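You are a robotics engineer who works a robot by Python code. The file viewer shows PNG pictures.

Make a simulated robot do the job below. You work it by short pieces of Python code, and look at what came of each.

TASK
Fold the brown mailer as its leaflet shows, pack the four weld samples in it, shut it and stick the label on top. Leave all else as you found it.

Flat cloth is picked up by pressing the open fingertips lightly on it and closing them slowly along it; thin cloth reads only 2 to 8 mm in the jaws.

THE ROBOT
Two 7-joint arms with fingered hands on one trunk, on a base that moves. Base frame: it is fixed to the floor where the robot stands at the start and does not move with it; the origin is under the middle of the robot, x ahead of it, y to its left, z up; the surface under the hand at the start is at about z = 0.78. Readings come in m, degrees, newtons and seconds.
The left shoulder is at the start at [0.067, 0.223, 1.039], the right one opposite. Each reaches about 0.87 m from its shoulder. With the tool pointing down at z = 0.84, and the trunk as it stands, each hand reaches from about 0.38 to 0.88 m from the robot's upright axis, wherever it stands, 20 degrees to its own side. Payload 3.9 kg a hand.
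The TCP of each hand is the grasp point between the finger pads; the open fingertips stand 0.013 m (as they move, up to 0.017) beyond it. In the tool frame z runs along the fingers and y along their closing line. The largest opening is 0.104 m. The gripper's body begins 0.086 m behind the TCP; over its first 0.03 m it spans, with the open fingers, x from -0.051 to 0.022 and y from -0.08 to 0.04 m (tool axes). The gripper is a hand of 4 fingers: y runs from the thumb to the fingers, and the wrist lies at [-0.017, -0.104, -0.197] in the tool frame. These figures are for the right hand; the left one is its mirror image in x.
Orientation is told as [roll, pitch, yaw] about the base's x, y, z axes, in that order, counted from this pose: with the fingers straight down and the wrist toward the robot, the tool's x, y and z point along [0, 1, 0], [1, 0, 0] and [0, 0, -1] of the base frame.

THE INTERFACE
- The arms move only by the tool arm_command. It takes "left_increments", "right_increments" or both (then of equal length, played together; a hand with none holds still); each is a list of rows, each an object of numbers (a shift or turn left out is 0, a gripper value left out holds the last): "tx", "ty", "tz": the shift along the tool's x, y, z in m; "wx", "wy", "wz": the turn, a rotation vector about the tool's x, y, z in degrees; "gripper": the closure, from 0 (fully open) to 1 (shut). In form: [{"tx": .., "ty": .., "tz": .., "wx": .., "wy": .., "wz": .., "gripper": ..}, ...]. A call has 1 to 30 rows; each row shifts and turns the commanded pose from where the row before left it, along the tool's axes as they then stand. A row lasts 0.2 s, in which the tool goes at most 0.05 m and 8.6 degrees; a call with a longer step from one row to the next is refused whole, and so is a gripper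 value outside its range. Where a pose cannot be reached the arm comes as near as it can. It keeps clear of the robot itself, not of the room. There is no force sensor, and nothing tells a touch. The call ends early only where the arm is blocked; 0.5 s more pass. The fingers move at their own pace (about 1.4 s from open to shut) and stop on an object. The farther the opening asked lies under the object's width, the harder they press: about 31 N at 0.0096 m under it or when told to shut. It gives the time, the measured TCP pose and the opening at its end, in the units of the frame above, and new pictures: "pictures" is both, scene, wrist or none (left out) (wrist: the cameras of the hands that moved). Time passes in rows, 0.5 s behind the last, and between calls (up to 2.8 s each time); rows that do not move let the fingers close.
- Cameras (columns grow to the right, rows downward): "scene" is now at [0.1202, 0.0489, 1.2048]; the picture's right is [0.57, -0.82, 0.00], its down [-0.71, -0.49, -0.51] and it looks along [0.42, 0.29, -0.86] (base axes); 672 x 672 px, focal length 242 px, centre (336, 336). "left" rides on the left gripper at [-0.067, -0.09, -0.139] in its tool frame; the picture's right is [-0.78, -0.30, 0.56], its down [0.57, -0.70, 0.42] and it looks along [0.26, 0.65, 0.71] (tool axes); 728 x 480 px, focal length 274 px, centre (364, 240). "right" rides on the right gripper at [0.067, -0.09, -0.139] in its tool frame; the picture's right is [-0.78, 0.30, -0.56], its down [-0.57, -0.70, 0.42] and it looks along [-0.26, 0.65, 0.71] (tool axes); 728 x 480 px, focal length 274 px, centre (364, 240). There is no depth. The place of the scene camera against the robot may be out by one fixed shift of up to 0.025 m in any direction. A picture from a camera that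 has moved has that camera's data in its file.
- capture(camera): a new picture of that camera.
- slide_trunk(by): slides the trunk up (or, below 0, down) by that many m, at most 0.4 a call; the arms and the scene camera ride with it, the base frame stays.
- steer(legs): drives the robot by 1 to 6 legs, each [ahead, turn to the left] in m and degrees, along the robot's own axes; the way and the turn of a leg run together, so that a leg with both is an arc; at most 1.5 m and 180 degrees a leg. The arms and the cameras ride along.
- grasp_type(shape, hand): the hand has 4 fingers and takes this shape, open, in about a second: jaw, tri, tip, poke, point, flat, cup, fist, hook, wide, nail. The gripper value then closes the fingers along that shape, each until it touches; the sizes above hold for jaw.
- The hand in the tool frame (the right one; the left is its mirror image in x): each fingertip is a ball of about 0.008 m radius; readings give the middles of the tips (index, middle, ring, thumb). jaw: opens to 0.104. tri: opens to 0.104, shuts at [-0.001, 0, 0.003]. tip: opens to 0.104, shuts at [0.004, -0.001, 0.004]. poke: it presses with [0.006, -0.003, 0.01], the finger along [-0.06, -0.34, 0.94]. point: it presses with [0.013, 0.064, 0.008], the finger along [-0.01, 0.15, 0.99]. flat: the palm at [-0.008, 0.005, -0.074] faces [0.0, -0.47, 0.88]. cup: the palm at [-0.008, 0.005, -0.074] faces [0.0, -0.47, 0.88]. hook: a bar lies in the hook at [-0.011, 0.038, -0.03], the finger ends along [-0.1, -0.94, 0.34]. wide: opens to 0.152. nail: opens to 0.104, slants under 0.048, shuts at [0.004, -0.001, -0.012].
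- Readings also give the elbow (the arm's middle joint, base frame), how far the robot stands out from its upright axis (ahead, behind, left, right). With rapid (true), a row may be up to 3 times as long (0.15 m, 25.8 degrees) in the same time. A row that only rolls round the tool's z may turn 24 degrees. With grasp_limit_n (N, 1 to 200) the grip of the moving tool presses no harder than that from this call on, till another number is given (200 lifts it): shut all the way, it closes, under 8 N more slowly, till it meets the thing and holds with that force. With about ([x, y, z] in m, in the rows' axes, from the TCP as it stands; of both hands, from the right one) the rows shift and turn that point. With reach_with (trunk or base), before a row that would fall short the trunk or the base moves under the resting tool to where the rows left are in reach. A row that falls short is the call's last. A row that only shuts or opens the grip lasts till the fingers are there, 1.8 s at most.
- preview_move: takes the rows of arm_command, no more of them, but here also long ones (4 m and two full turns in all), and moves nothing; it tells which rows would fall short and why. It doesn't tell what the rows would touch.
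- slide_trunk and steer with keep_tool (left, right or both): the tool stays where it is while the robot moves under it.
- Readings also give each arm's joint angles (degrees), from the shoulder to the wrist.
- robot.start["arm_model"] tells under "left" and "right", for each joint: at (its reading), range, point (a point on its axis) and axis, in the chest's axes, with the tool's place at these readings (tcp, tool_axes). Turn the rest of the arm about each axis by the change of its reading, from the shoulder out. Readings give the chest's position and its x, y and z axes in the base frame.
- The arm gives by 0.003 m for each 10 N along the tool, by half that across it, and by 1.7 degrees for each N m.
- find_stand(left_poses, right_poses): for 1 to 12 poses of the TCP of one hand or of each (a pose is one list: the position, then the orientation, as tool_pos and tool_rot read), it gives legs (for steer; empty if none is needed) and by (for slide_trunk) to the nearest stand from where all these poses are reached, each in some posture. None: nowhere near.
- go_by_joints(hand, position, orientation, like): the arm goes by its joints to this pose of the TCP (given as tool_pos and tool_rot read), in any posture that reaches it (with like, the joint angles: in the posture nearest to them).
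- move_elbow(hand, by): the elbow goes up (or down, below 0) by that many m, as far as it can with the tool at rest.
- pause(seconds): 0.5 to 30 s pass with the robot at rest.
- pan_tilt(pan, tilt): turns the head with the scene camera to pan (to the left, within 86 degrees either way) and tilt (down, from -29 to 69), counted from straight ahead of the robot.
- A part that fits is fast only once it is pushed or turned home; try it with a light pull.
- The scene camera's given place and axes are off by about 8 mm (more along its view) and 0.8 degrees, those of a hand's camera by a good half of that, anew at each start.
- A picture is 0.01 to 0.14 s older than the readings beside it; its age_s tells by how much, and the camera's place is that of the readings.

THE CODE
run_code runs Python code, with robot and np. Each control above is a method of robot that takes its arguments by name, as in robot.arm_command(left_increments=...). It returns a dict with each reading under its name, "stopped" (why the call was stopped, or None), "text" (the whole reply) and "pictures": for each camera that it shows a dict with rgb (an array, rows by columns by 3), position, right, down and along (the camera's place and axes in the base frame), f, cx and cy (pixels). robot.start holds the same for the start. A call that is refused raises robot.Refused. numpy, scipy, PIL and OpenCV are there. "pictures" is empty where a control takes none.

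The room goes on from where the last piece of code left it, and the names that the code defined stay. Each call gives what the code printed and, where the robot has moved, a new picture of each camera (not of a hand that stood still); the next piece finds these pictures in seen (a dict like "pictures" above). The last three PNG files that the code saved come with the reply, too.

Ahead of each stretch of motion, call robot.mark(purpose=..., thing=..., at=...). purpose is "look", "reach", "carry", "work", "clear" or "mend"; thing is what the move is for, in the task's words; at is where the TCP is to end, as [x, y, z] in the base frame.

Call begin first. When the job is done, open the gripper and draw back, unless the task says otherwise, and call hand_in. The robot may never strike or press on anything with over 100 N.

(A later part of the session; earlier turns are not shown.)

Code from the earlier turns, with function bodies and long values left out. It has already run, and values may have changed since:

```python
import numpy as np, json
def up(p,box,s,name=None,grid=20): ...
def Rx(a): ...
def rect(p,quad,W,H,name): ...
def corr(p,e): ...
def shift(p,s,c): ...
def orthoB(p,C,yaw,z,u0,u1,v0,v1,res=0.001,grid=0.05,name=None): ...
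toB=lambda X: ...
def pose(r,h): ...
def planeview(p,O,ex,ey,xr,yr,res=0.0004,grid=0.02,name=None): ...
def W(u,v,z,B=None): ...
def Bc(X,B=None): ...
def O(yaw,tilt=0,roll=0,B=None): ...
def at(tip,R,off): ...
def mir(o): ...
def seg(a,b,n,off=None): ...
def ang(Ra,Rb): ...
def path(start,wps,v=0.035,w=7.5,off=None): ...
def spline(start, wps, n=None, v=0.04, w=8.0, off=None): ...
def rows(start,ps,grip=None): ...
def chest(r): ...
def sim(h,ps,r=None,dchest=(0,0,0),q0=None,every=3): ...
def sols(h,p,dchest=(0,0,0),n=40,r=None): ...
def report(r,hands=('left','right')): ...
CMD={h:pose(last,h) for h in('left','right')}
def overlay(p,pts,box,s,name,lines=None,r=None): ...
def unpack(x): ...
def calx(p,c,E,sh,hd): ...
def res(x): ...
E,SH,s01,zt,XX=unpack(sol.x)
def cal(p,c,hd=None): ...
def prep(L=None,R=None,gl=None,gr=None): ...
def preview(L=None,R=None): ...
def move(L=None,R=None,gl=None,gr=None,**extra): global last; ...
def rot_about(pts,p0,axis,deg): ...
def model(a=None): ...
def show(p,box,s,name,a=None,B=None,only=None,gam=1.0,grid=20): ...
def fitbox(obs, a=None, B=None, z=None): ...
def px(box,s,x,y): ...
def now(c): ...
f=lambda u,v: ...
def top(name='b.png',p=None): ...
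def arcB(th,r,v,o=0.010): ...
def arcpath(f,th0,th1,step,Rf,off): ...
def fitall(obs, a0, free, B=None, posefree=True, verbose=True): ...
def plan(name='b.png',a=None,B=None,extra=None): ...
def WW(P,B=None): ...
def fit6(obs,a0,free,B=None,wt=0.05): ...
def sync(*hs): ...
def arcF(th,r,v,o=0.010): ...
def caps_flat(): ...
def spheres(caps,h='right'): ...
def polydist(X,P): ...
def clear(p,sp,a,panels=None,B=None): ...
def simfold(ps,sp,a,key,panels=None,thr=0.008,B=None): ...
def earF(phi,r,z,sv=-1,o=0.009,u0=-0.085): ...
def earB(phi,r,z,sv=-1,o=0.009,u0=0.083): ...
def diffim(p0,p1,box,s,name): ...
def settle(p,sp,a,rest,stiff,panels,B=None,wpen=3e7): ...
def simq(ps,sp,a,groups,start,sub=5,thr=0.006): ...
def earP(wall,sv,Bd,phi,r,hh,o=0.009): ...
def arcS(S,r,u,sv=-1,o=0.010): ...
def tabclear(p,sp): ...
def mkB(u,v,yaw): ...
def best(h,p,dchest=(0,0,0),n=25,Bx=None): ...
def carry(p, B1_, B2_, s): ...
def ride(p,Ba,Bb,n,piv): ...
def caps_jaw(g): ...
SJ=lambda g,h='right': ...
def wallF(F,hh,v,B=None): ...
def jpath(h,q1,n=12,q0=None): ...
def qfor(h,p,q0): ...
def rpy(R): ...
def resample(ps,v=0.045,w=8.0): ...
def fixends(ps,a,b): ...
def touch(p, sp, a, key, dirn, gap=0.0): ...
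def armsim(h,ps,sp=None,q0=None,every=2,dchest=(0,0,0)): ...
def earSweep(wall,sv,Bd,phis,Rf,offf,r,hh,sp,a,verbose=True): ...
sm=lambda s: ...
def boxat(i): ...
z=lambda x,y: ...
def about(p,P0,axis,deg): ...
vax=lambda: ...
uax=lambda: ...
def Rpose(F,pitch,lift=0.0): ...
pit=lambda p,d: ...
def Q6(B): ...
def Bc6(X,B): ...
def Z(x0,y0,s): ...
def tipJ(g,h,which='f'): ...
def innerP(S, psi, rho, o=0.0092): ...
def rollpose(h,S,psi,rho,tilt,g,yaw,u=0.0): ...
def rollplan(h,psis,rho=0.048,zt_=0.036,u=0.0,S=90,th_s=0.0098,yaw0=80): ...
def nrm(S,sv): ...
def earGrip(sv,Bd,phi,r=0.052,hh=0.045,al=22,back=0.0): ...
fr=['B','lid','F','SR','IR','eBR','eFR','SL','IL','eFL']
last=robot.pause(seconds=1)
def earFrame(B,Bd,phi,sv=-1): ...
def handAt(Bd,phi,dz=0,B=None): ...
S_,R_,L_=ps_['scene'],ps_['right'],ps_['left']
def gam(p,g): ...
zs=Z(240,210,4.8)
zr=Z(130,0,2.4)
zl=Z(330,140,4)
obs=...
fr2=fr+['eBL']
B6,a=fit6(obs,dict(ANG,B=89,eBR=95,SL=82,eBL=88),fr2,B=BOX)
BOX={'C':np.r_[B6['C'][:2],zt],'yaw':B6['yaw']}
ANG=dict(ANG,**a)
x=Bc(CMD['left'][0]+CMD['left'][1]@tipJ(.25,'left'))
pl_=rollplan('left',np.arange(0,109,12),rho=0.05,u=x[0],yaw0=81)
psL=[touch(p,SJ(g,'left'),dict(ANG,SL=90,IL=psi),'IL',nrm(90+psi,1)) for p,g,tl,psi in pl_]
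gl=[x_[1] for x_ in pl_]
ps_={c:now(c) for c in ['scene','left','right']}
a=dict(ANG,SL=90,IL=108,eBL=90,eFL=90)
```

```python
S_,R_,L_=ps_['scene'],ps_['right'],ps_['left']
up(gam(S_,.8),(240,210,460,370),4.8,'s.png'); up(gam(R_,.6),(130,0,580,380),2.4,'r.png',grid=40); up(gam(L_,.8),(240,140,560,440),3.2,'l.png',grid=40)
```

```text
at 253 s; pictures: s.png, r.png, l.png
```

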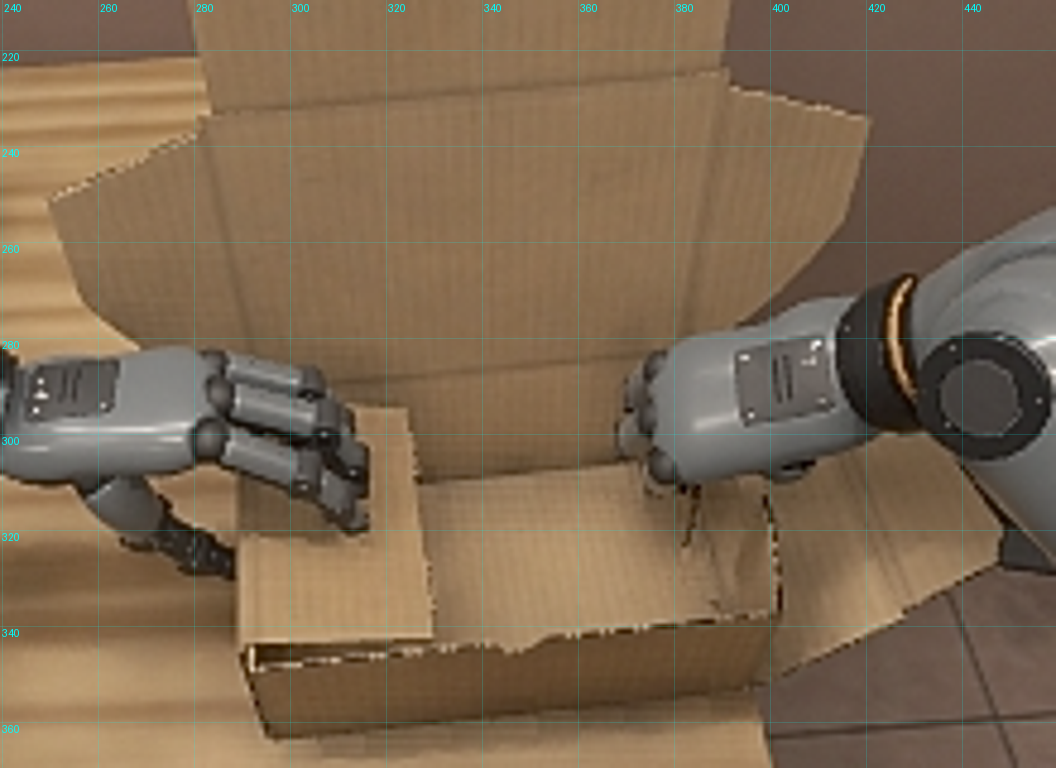

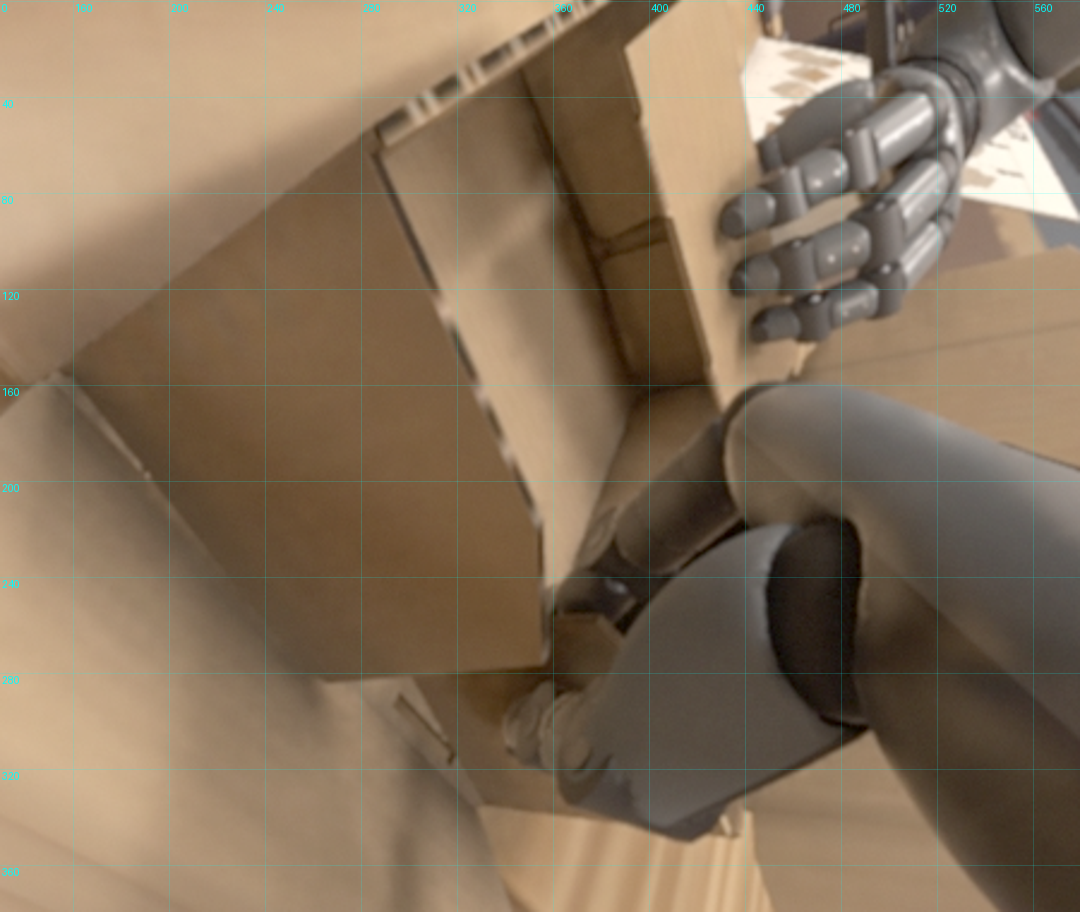

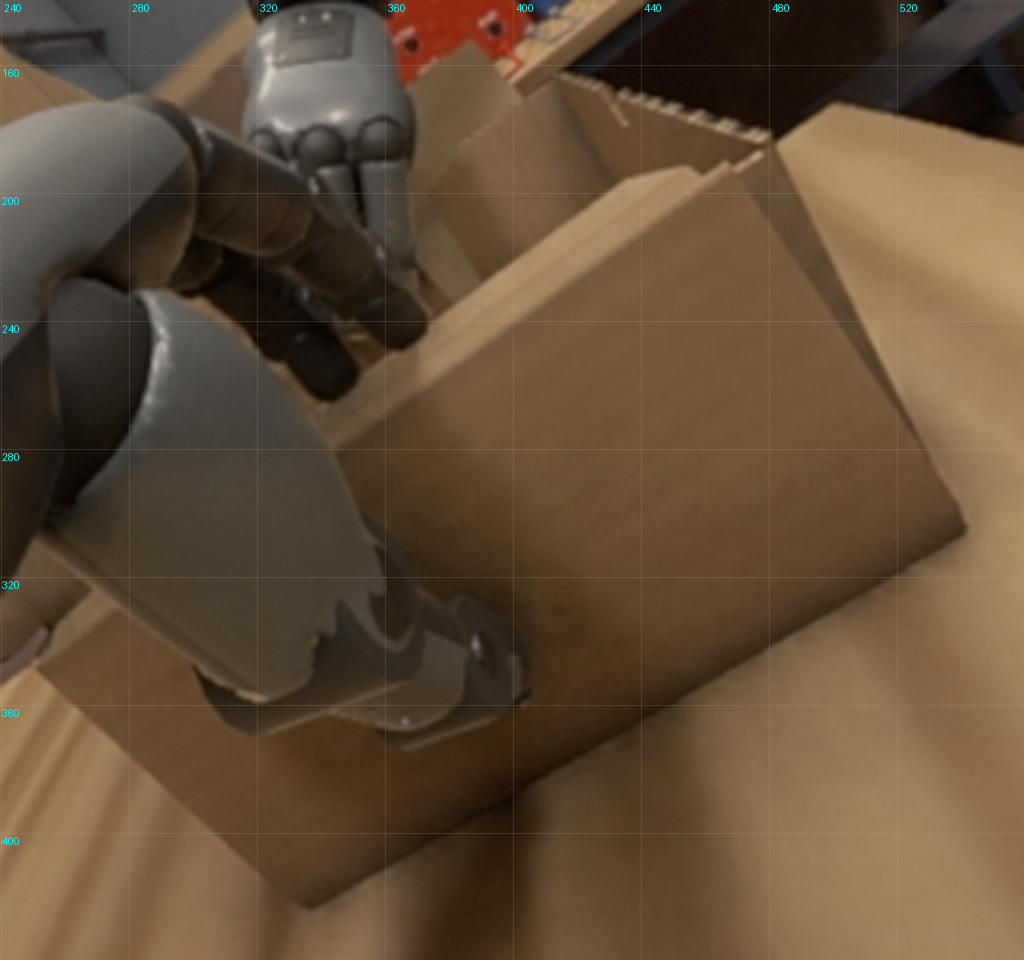

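```python
zl=Z(240,140,3.2)
obs=[(S_,zs(199,117),'lid',2),(S_,zs(728,69),'lid',1),(S_,zs(48,203),'dL',5),(S_,zs(872,119),'dR',5),(S_,zs(252,669),'F',2),(S_,zs(781,612),'F',1),(S_,zs(408,408),'IL',2),(S_,zs(432,636),'IL',1),(S_,zs(268,738),'base',3),
(R_,zr(378,130),'F',1),(R_,zr(634,395),'base',2),(R_,zr(60,372),'base',0),(R_,zr(626,48),'IL',1),(R_,zr(480,803),'base',1),(R_,zr(425,730),'sRB',None),
(L_,zl(728,165),'SL',1),(L_,zl(968,527),'base',3),(L_,zl(773,140),'F',2),(L_,zl(553,76),'F',1),(L_,zl(308,910),'base',2),(L_,zl(35,665),'SL',2)]
BN,a=fitall(obs,dict(ANG,SL=90,IL=108),['B','lid','F','SL','IL'],B=BOX)
BOX=BN; ANG=dict(ANG,**a); ANG.update(eFL=90,eBL=90)
report(last,('left',))
x=Bc(pose(last,'left')[0]+pose(last,'left')[1]@np.array(last['left_fingertips'][1]))
pl_=rollplan('left',np.arange(120,181,10),rho=0.05,u=x[0],zt_=0.038,th_s=0.009)
for p,g,tl,psi in pl_: print(psi,round(tl),round(g,2),np.round(Bc(p[0])*1000),np.round(Bc(p[0]+p[1]@tipJ(g,'left'))*1000),np.round(Bc(p[0]+p[1]@tipJ(g,'left','t'))*1000))
print(np.round(Bc(CMD['left'][0])*1000))
```

```text
box in B0 [ 0.0069 -0.1213  0.    ] -1.93 {'B': np.float64(75.9), 'lid': np.float64(18.2), 'F': np.float64(84.0), 'SL': np.float64(90.0), 'IL': np.float64(105.0)} res [ 0.7 -0.7  0.6  0.4  0.7 -1.5  0.3  1.7 -0.8  0.3  1.3  0.3 -0.7  0.3
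  0.   0.7  0.7  0.6  3.7  0.1  2.3  1.2 -4.   1.2  1.1  1.8  0.1  4.6
  0.3  1.1 -0.9  3.8  5.   1.   2.5 -1.5  3.1 -2.4 -0.4  2.5  3.   1.1]
t 252.9 stopped None
  >> left joints allow a turn about the tool's z of: [130.0, -140.0]
left err mm [ 0.2 -2.2  1.9] deg 0.7 w 0.0633 q [ 22.  20.  -9.  95.  93. -85. -64.]
   tips(box mm) [[-10, 69, 83], [11, 69, 84], [34, 71, 86], [3, 132, 41]] tool [[-10.7, 40.8, 4.5], [10.8, 40.7, 3.2], [33.3, 38.6, -0.3], [0.0, -35.3, 3.6]]
120 27 0.47 [  0. 102.  58.] [11. 69. 70.] [  0. 133.  40.]
130 21 0.54 [  0. 103.  53.] [11. 72. 61.] [  0. 133.  40.]
140 15 0.6 [  0. 105.  50.] [11. 77. 53.] [  0. 133.  40.]
150 10 0.68 [  0. 108.  46.] [11. 83. 46.] [  0. 133.  40.]
160 3 0.75 [  0. 111.  43.] [11. 90. 41.] [  0. 133.  39.]
170 -3 0.83 [  0. 115.  41.] [11. 98. 36.] [  0. 132.  39.]
180 -11 0.91 [  0. 118.  39.] [ 11. 106.  33.] [  0. 132.  39.]
[  2. 107.  62.]
at 253 s; pictures: none, as the robot has not moved
```

```python
ANG.update(B=89,lid=-2)
pl_=[rollplan('left',[psi],rho=rho,u=0.011,zt_=zt2,th_s=0.009)[0] for psi,rho,zt2 in zip(np.arange(116,181,8),np.linspace(0.051,0.046,9),np.linspace(0.039,0.035,9))]
psL=[x_[0] for x_ in pl_]; gl=[x_[1] for x_ in pl_]; print(np.round(gl,2),[round(x_[2]) for x_ in pl_])
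psL[-1]=(psL[-1][0]+vax()*0.001,psL[-1][1])
robot.mark(purpose='work',thing='left inner wall of the mailer',at=list(map(float,psL[-1][0])))
r=move(L=psL+[psL[-1]],gl=gl+[1.0])
ps_={c:now(c) for c in ['scene','left','right']}
a=dict(ANG,SL=90,IL=178)
show(ps_['scene'],(220,210,460,370),4.2,'s.png',a=None,grid=20,gam=.8)
show(ps_['right'],(300,0,520,200),4.8,'r.png',a=None,grid=40,gam=.55)
show(ps_['left'],(260,60,660,440),2.5,'l.png',a=None,grid=40,gam=.7)
```

```text
[0.45 0.5  0.55 0.61 0.66 0.72 0.79 0.85 0.91] [27, 24, 20, 17, 13, 10, 8, 6, 4]
t 256.0 stopped None
  >> left joints allow a turn about the tool's z of: [150.0, -130.0]
left err mm [ 0.5 -1.2 -0. ] deg 0.3 w 0.0267 q [ 28.  27. -24. 103.  71. -86. -46.]
   tips(box mm) [[-9, 98, 37], [11, 99, 39], [33, 91, 42], [0, 134, 38]] tool [[-9.7, 20.6, 4.7], [10.5, 19.9, 2.8], [32.3, 27.7, -0.6], [-0.4, -15.3, 1.2]]
right err mm [-0.6 -3.   1.6] deg 0.5 w 0.0007 q [  8.  39. -15. 120.  58. -67. -64.]
   tips(box mm) [[31, -106, 40], [46, -107, 51], [61, -108, 62], [36, -120, 44]] tool [[6.8, 3.9, 3.1], [-11.2, 3.6, 2.2], [-30.1, 3.2, 0.2], [0.8, -9.2, 2.5]]
at 256 s; pictures: scene, left, s.png, r.png, l.png
```

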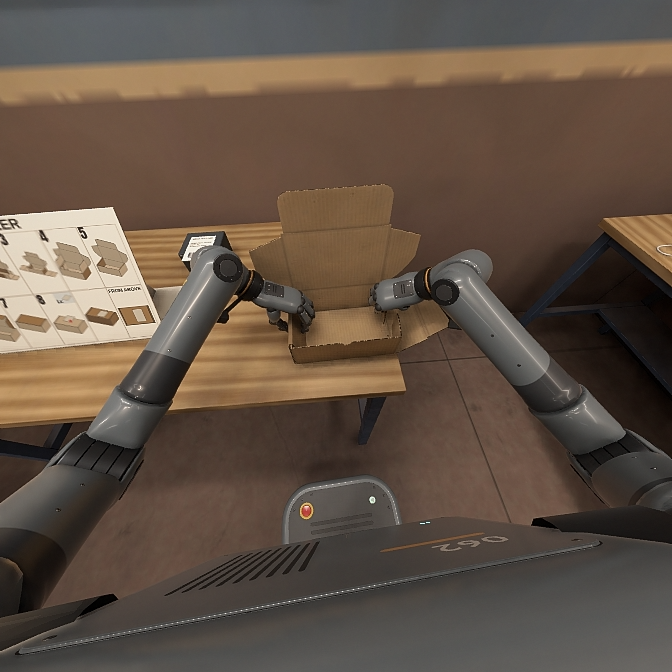

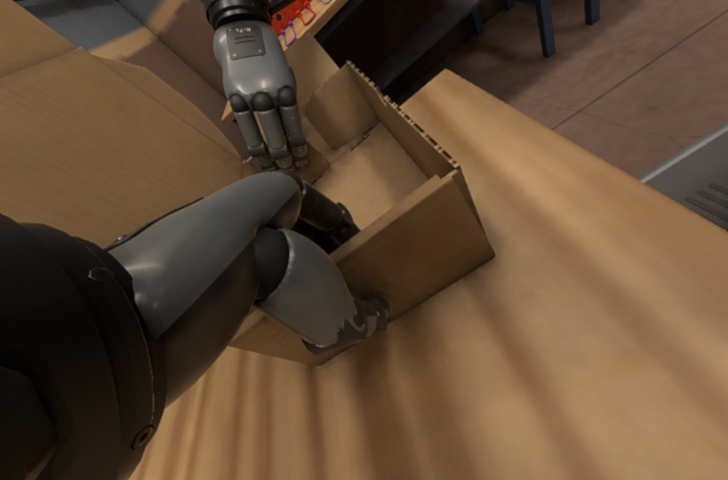

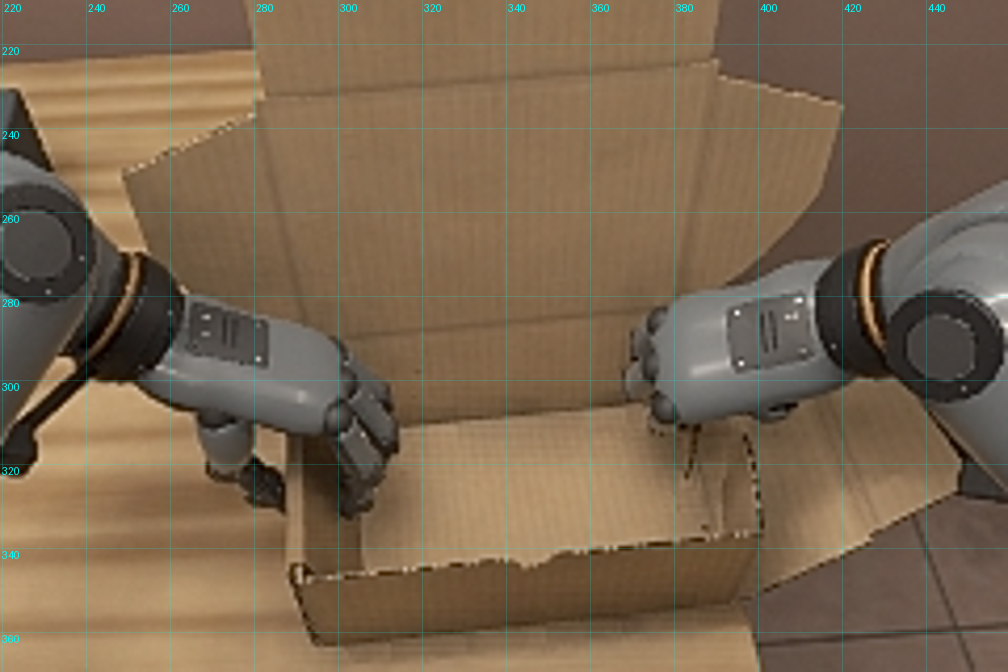

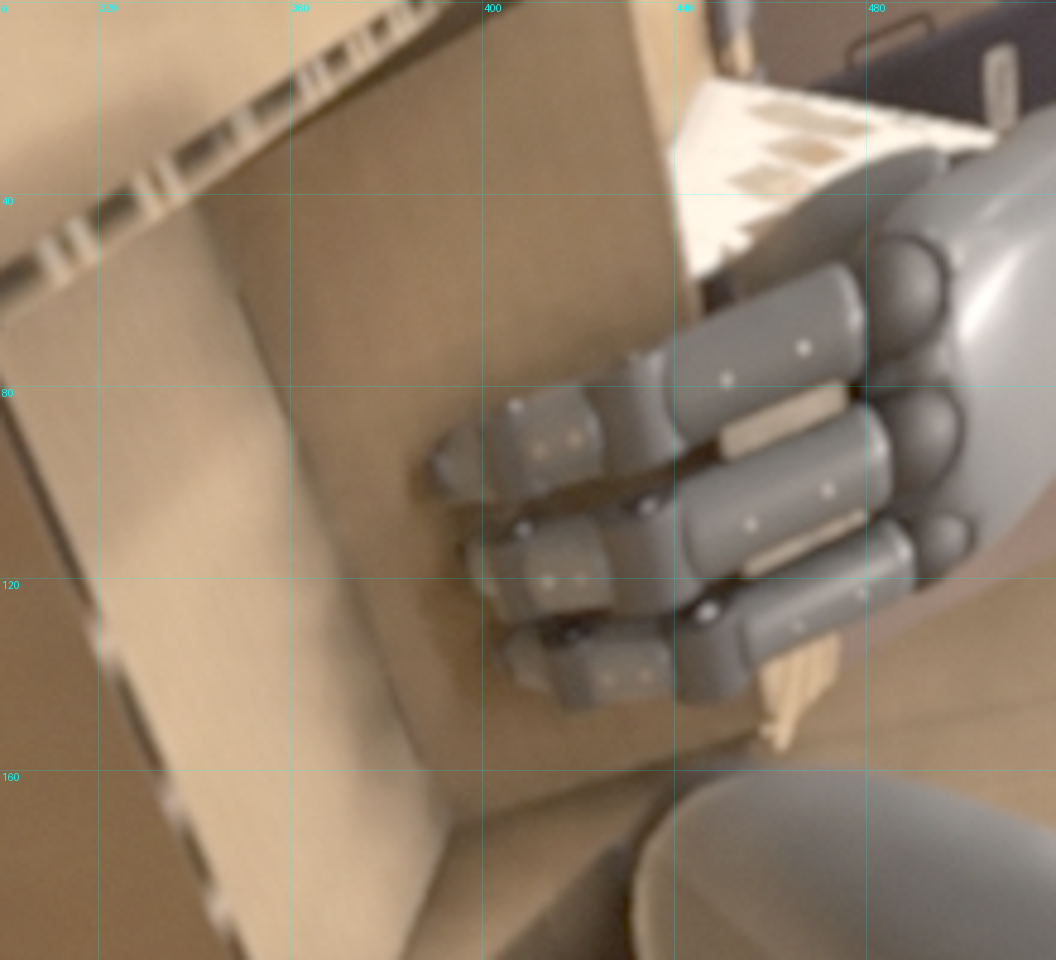

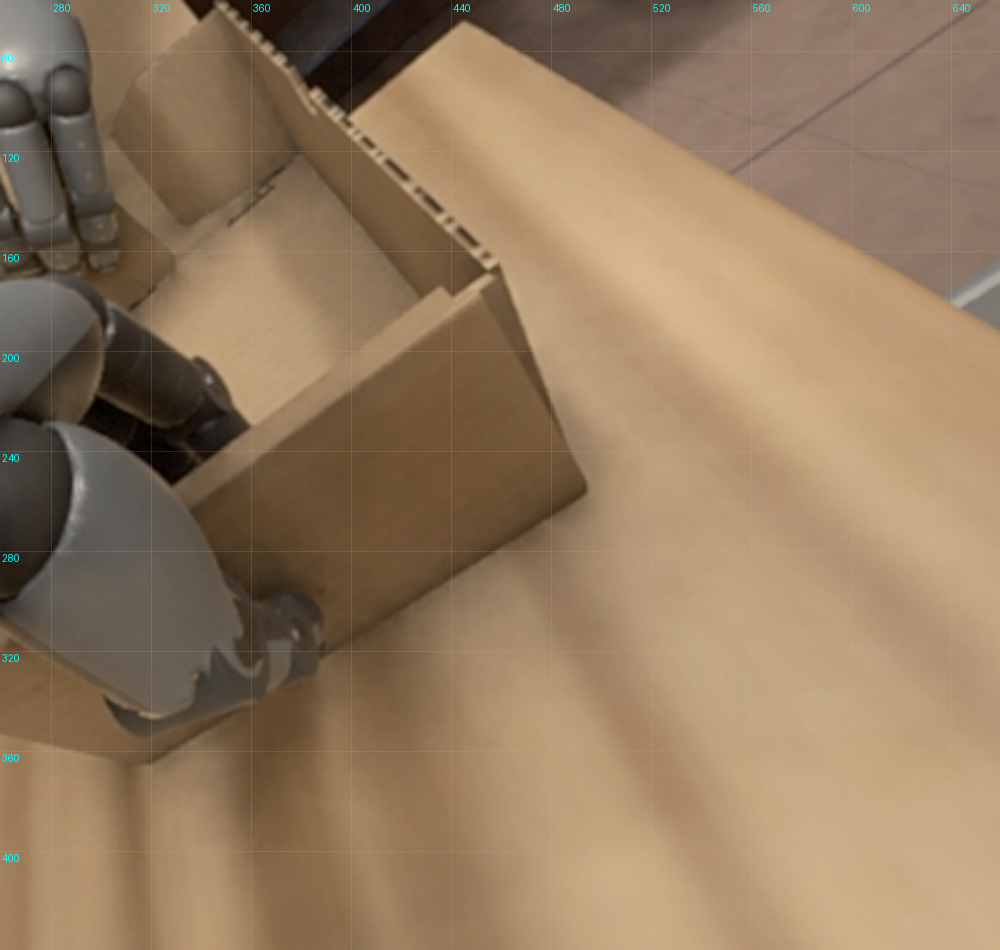

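```python
last=robot.pause(seconds=2); report(last)
ps_={c:now(c) for c in ['scene','left','right']}
show(ps_['scene'],(250,280,370,370),8,'s.png',a=None,grid=20,gam=.8)
show(ps_['right'],(300,0,520,200),4.8,'r.png',a=None,grid=40,gam=.55)
show(ps_['left'],(300,120,520,340),4.5,'l.png',a=None,grid=40,gam=.7)
```

```text
t 258.0 stopped None
left err mm [ 0.2 -1.1 -0. ] deg 0.3 w 0.0125 q [ 28.  27. -24. 103.  71. -86. -46.]
   tips(box mm) [[-8, 107, 38], [10, 106, 38], [32, 104, 41], [1, 127, 38]] tool [[-8.6, 12.2, 3.3], [10.1, 13.0, 3.1], [31.3, 15.3, 0.0], [0.8, -7.9, 1.2]]
right err mm [-1.1 -3.9  1.2] deg 0.5 w 0.0011 q [  8.  39. -15. 120.  58. -66. -64.]
   tips(box mm) [[30, -106, 40], [44, -108, 50], [60, -110, 63], [34, -120, 44]] tool [[7.1, 4.7, 3.1], [-10.2, 3.4, 1.6], [-30.4, 2.0, -1.3], [1.4, -9.1, 2.1]]
at 258 s; pictures: scene, left, s.png, r.png, l.png
```

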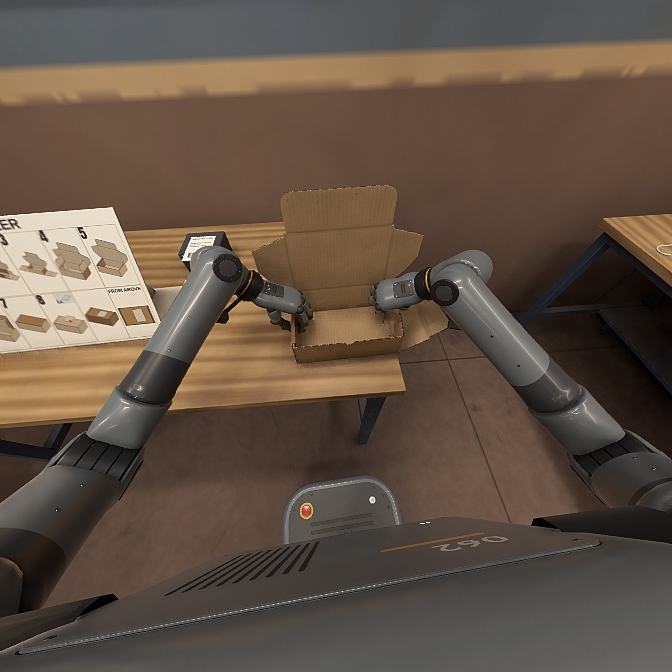

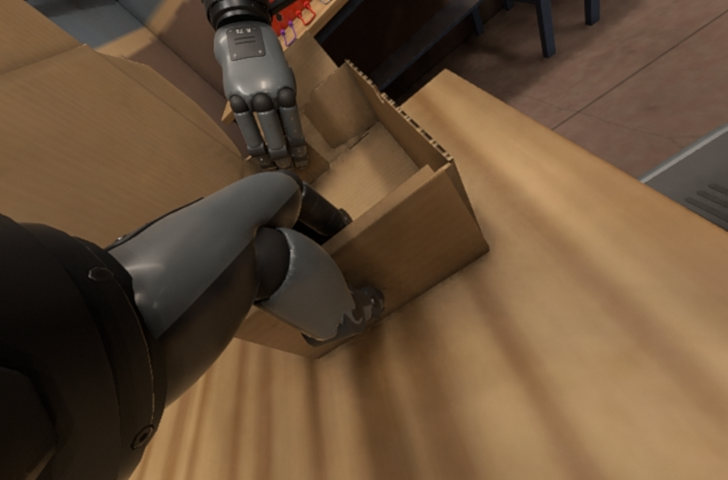

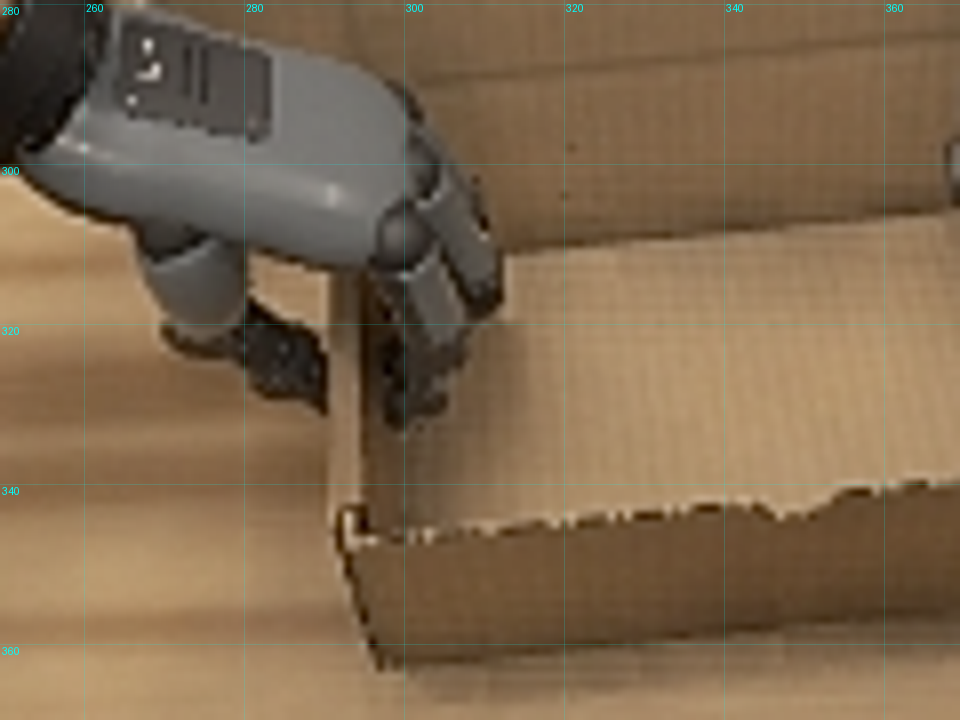

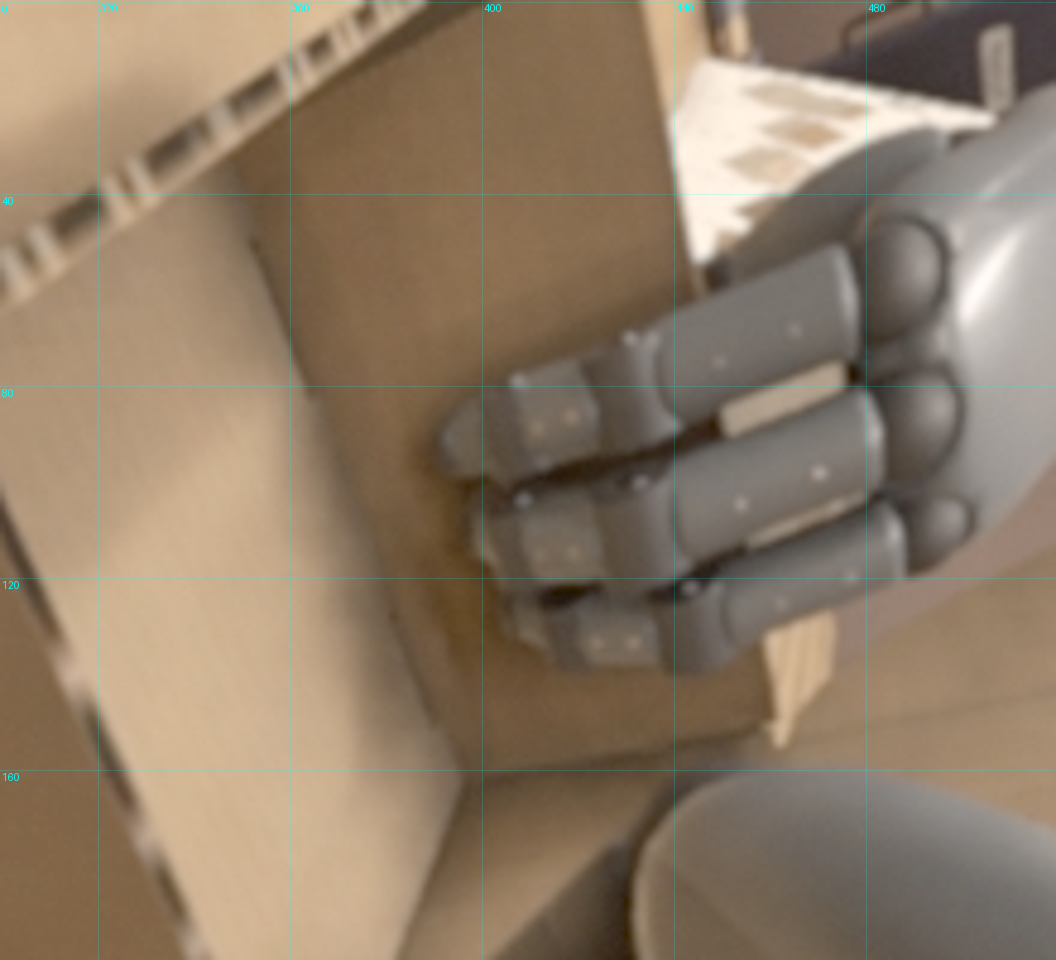

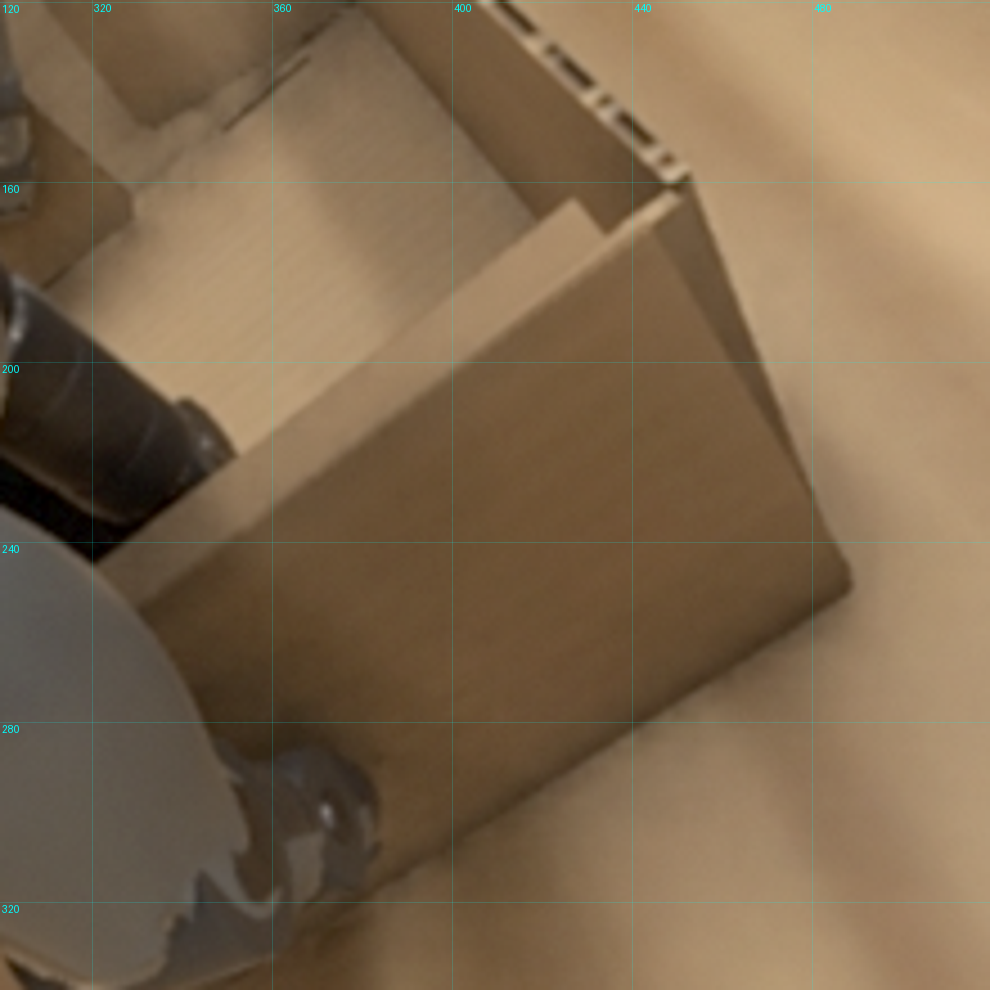

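```python
print({k:v for k,v in last.items() if k not in('pictures','text') and not k.startswith(('left_','right_'))})
p0=CMD['left']; psL=[(p0[0]-np.array([0,0,d]),p0[1]) for d in (0.0015,0.003,0.0045,0.006,0.006)]
robot.mark(purpose='work',thing='tabs of the left inner wall',at=list(map(float,psL[-1][0])))
r=move(L=psL)
ps_={c:now(c) for c in ['scene','left','right']}
show(ps_['scene'],(250,280,370,370),8,'s.png',a=None,grid=20,gam=.8)
show(ps_['right'],(300,0,520,200),4.8,'r.png',a=None,grid=40,gam=.55)
show(ps_['left'],(300,120,520,340),4.5,'l.png',a=None,grid=40,gam=.7)
```

```text
{'stopped': None, 't': 258.0, 'trunk travel left (down, up)': [-0.592, 0.348], 'robot x, y, heading': [-0.129, 0.0007, 16.3], 'stands out': [0.59, 0.244, 0.404, 0.473], 'chest position': [-0.1294, -0.003, 1.1396], 'chest axes': [[0.9598, 0.2805, 0.0003], [-0.2805, 0.9598, -0.0001], [-0.0003, 0.0, 1.0]], 'head pan, tilt': [-8.0, 55.0]}
t 259.2 stopped None
  >> left joints allow a turn about the tool's z of: [150.0, -130.0]
left err mm [-1.3 -1.   4.8] deg 0.1 w 0.0103 q [ 28.  27. -24. 103.  71. -86. -47.]
   tips(box mm) [[-9, 108, 36], [10, 107, 37], [29, 106, 41], [0, 127, 37]] tool [[-7.8, 10.8, 3.3], [11.0, 11.6, 3.0], [29.9, 12.9, -1.0], [0.8, -7.9, 1.2]]
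right err mm [-1.4 -3.8  0.9] deg 0.5 w 0.0011 q [  8.  39. -15. 120.  58. -66. -64.]
   tips(box mm) [[30, -106, 40], [45, -107, 50], [60, -110, 63], [36, -120, 44]] tool [[7.1, 4.7, 3.1], [-11.0, 4.0, 1.5], [-30.4, 2.0, -1.3], [-0.5, -8.9, 2.6]]
at 259 s; pictures: scene, s.png, r.png, l.png
```

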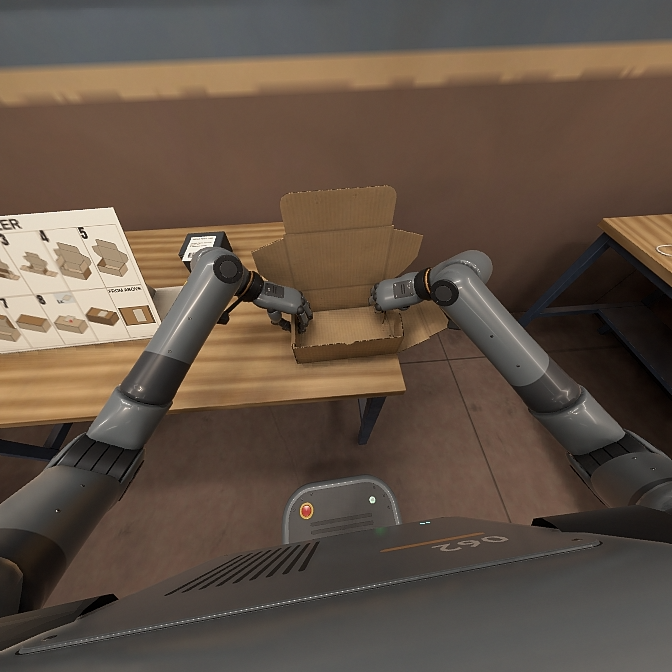

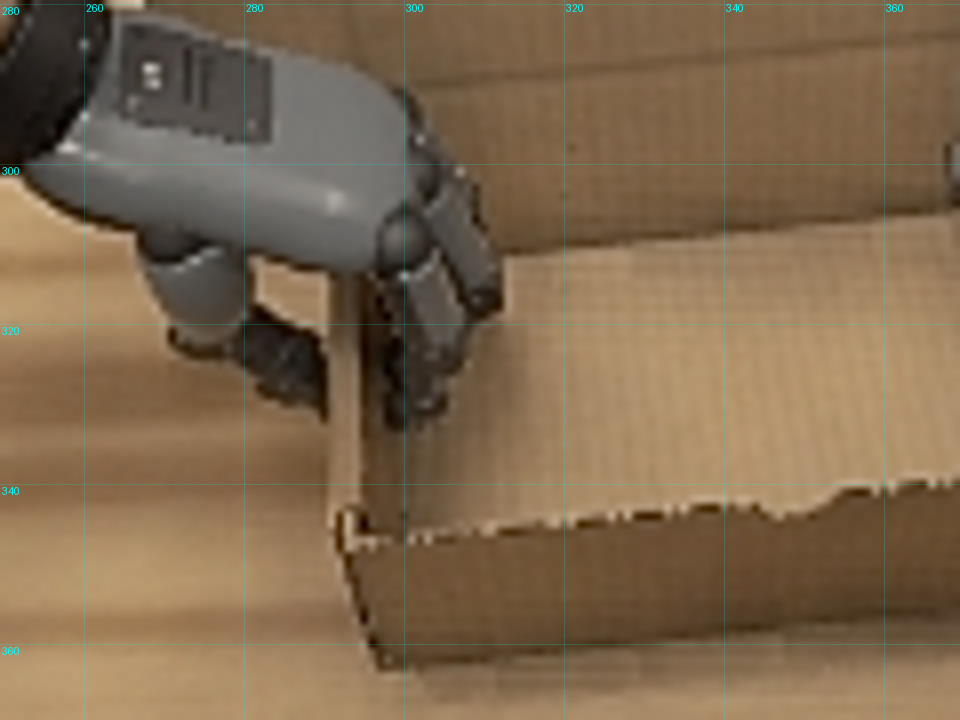

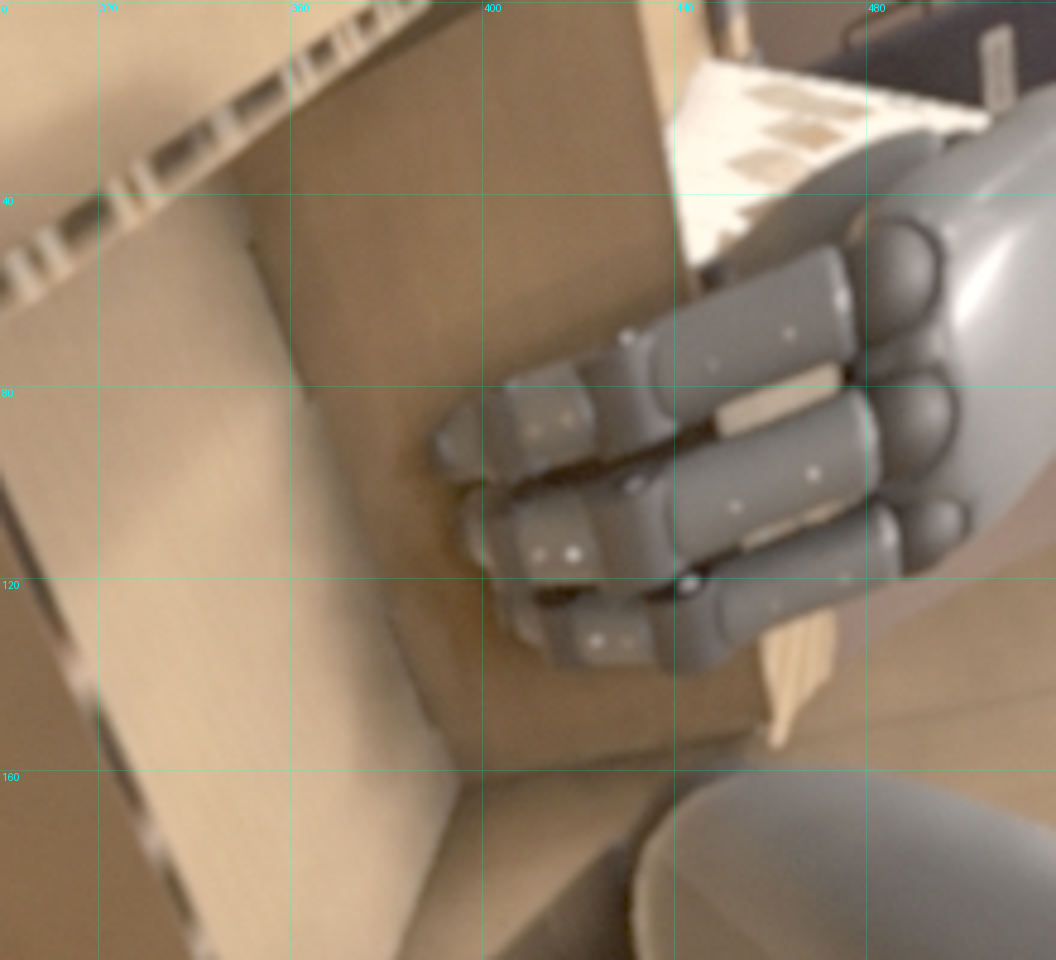

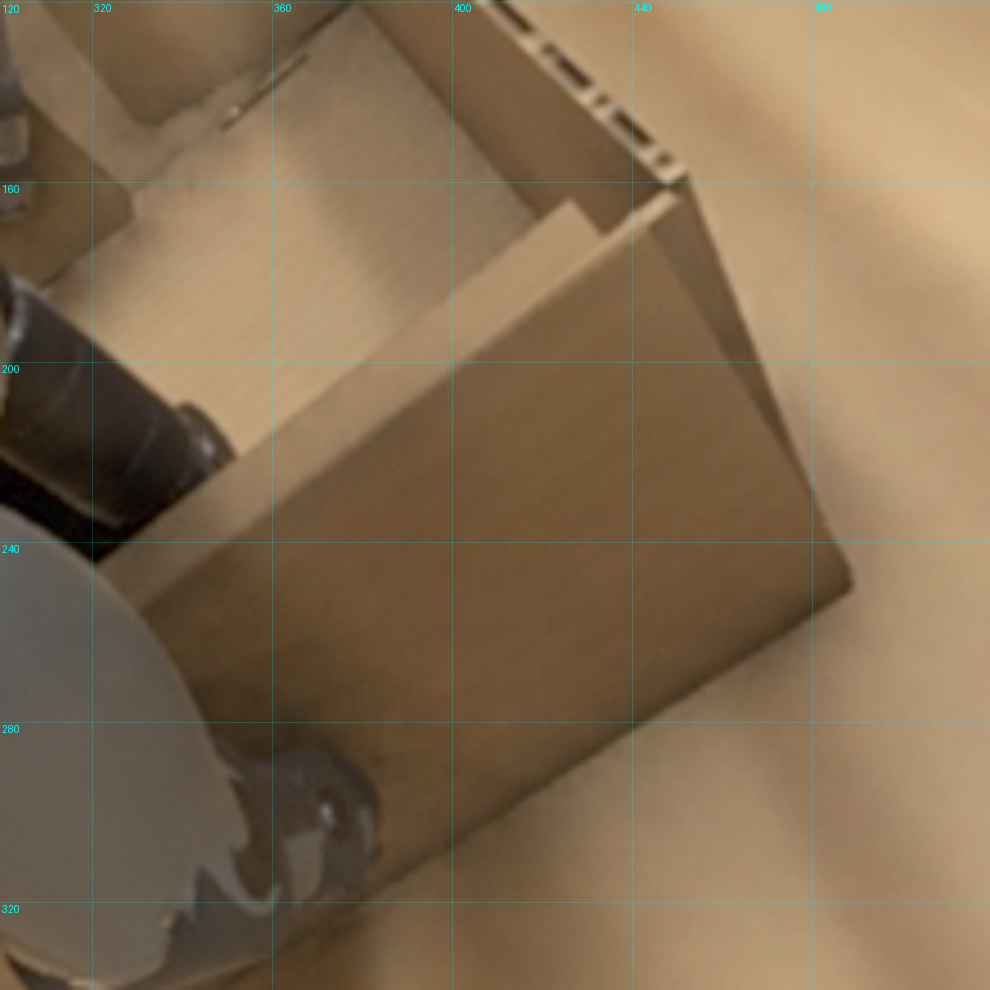

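```python
S_,R_,L_=ps_['scene'],ps_['right'],ps_['left']
up(gam(L_,.7),(410,145,470,205),16,'l.png',grid=10); up(gam(L_,.7),(220,220,400,380),5,'l2.png',grid=20); up(gam(R_,.5),(330,20,430,180),6.5,'r.png',grid=20)
```

```text
at 259 s; pictures: l.png, l2.png, r.png
```

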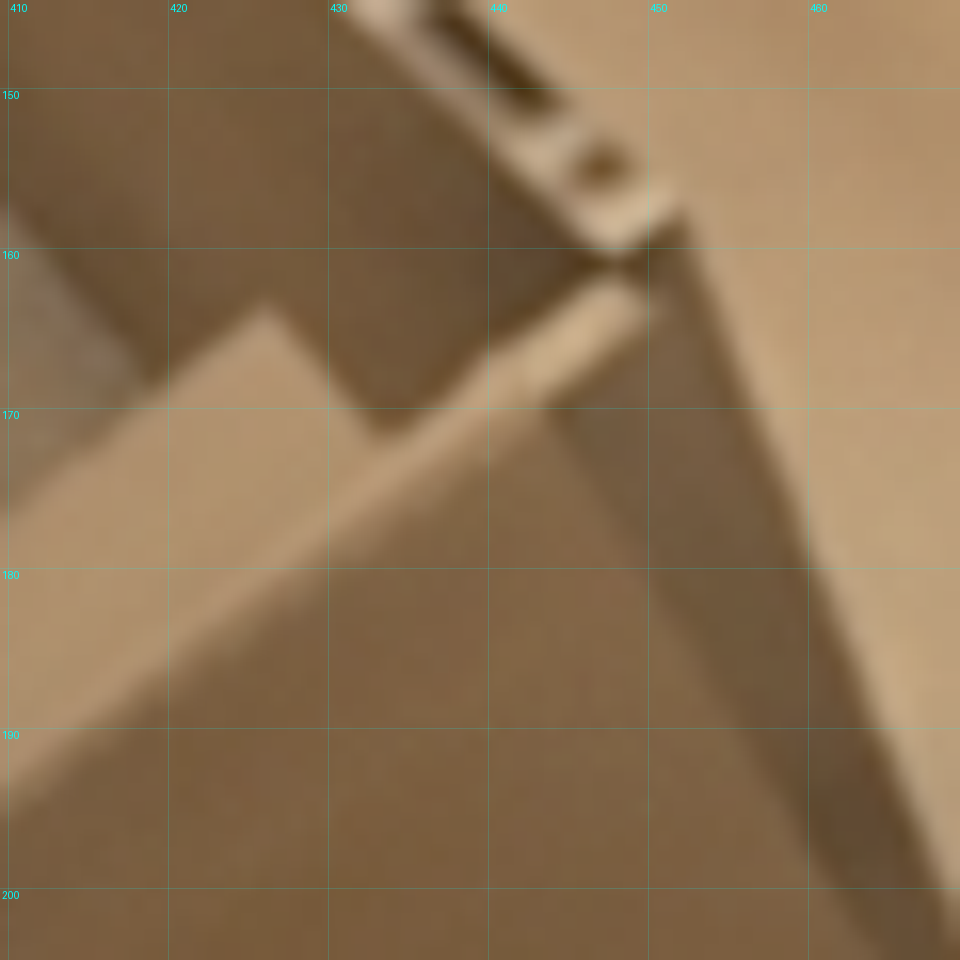

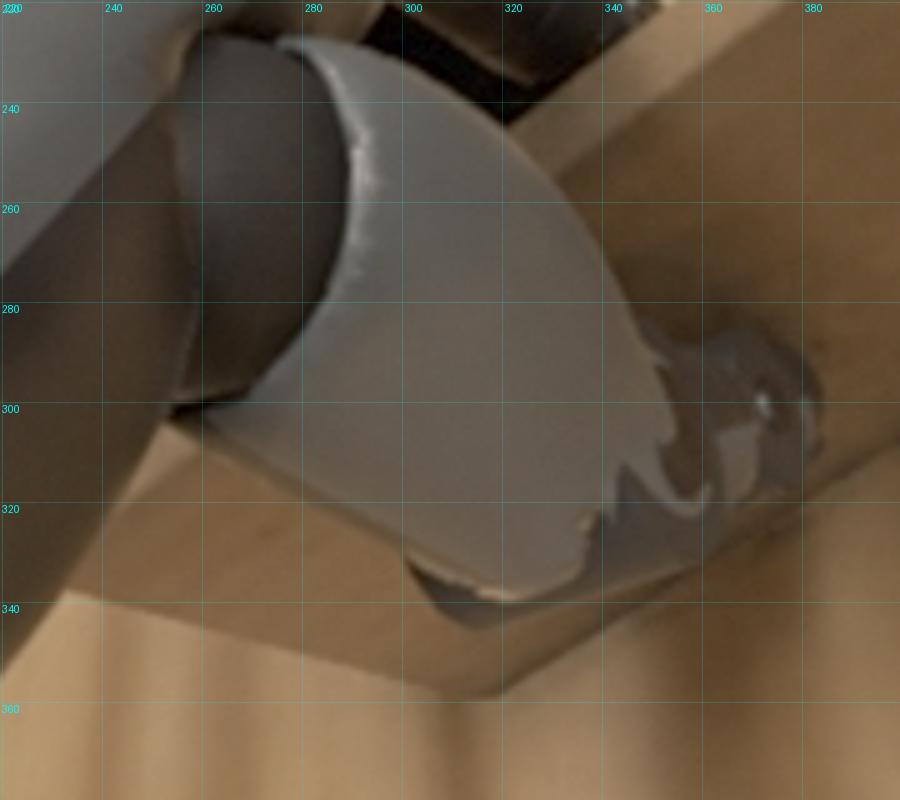

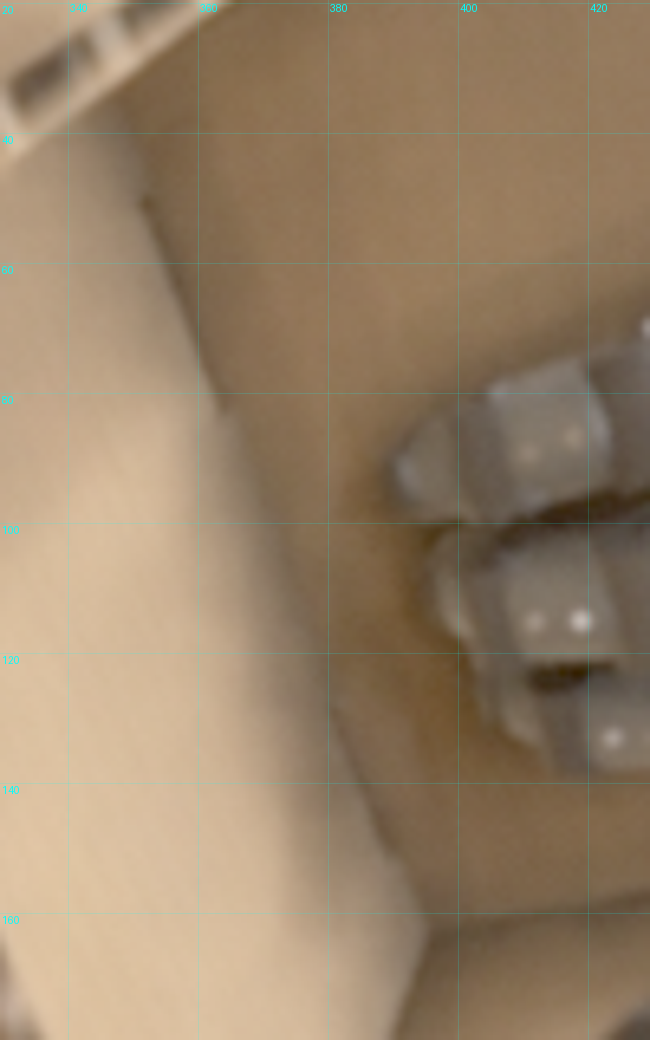

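```python
p0=CMD['left']; psL=[(p0[0]-np.array([0,0,d]),p0[1]) for d in (0.001,0.002,0.003,0.004,0.004,0.004)]
r=move(L=psL,gl=1.0,grasp_limit_n=9)
ps_={c:now(c) for c in ['scene','left','right']}
S_,R_,L_=ps_['scene'],ps_['right'],ps_['left']
up(gam(L_,.7),(400,125,480,205),12,'l.png',grid=10); up(gam(R_,.5),(330,0,470,180),5.5,'r.png',grid=20); up(gam(S_,.8),(250,280,370,370),8,'s.png')
```

```text
t 260.9 stopped None
  >> left joints allow a turn about the tool's z of: [150.0, -130.0]
left err mm [-0.5 -2.2  3.7] deg 0.4 w 0.0127 q [ 28.  27. -24. 103.  71. -86. -47.]
   tips(box mm) [[-9, 105, 31], [10, 104, 33], [30, 105, 34], [0, 127, 32]] tool [[-8.3, 12.9, 3.8], [10.6, 13.5, 2.0], [30.6, 13.3, 0.4], [0.1, -9.3, 0.9]]
right err mm [-1.5 -3.8  0.9] deg 0.5 w 0.0009 q [  8.  39. -15. 120.  58. -66. -64.]
   tips(box mm) [[30, -106, 40], [45, -107, 49], [60, -110, 63], [36, -120, 44]] tool [[7.1, 4.7, 3.1], [-10.8, 4.5, 2.6], [-30.4, 2.0, -1.3], [-0.5, -8.9, 2.6]]
at 261 s; pictures: scene, left, l.png, r.png, s.png
```

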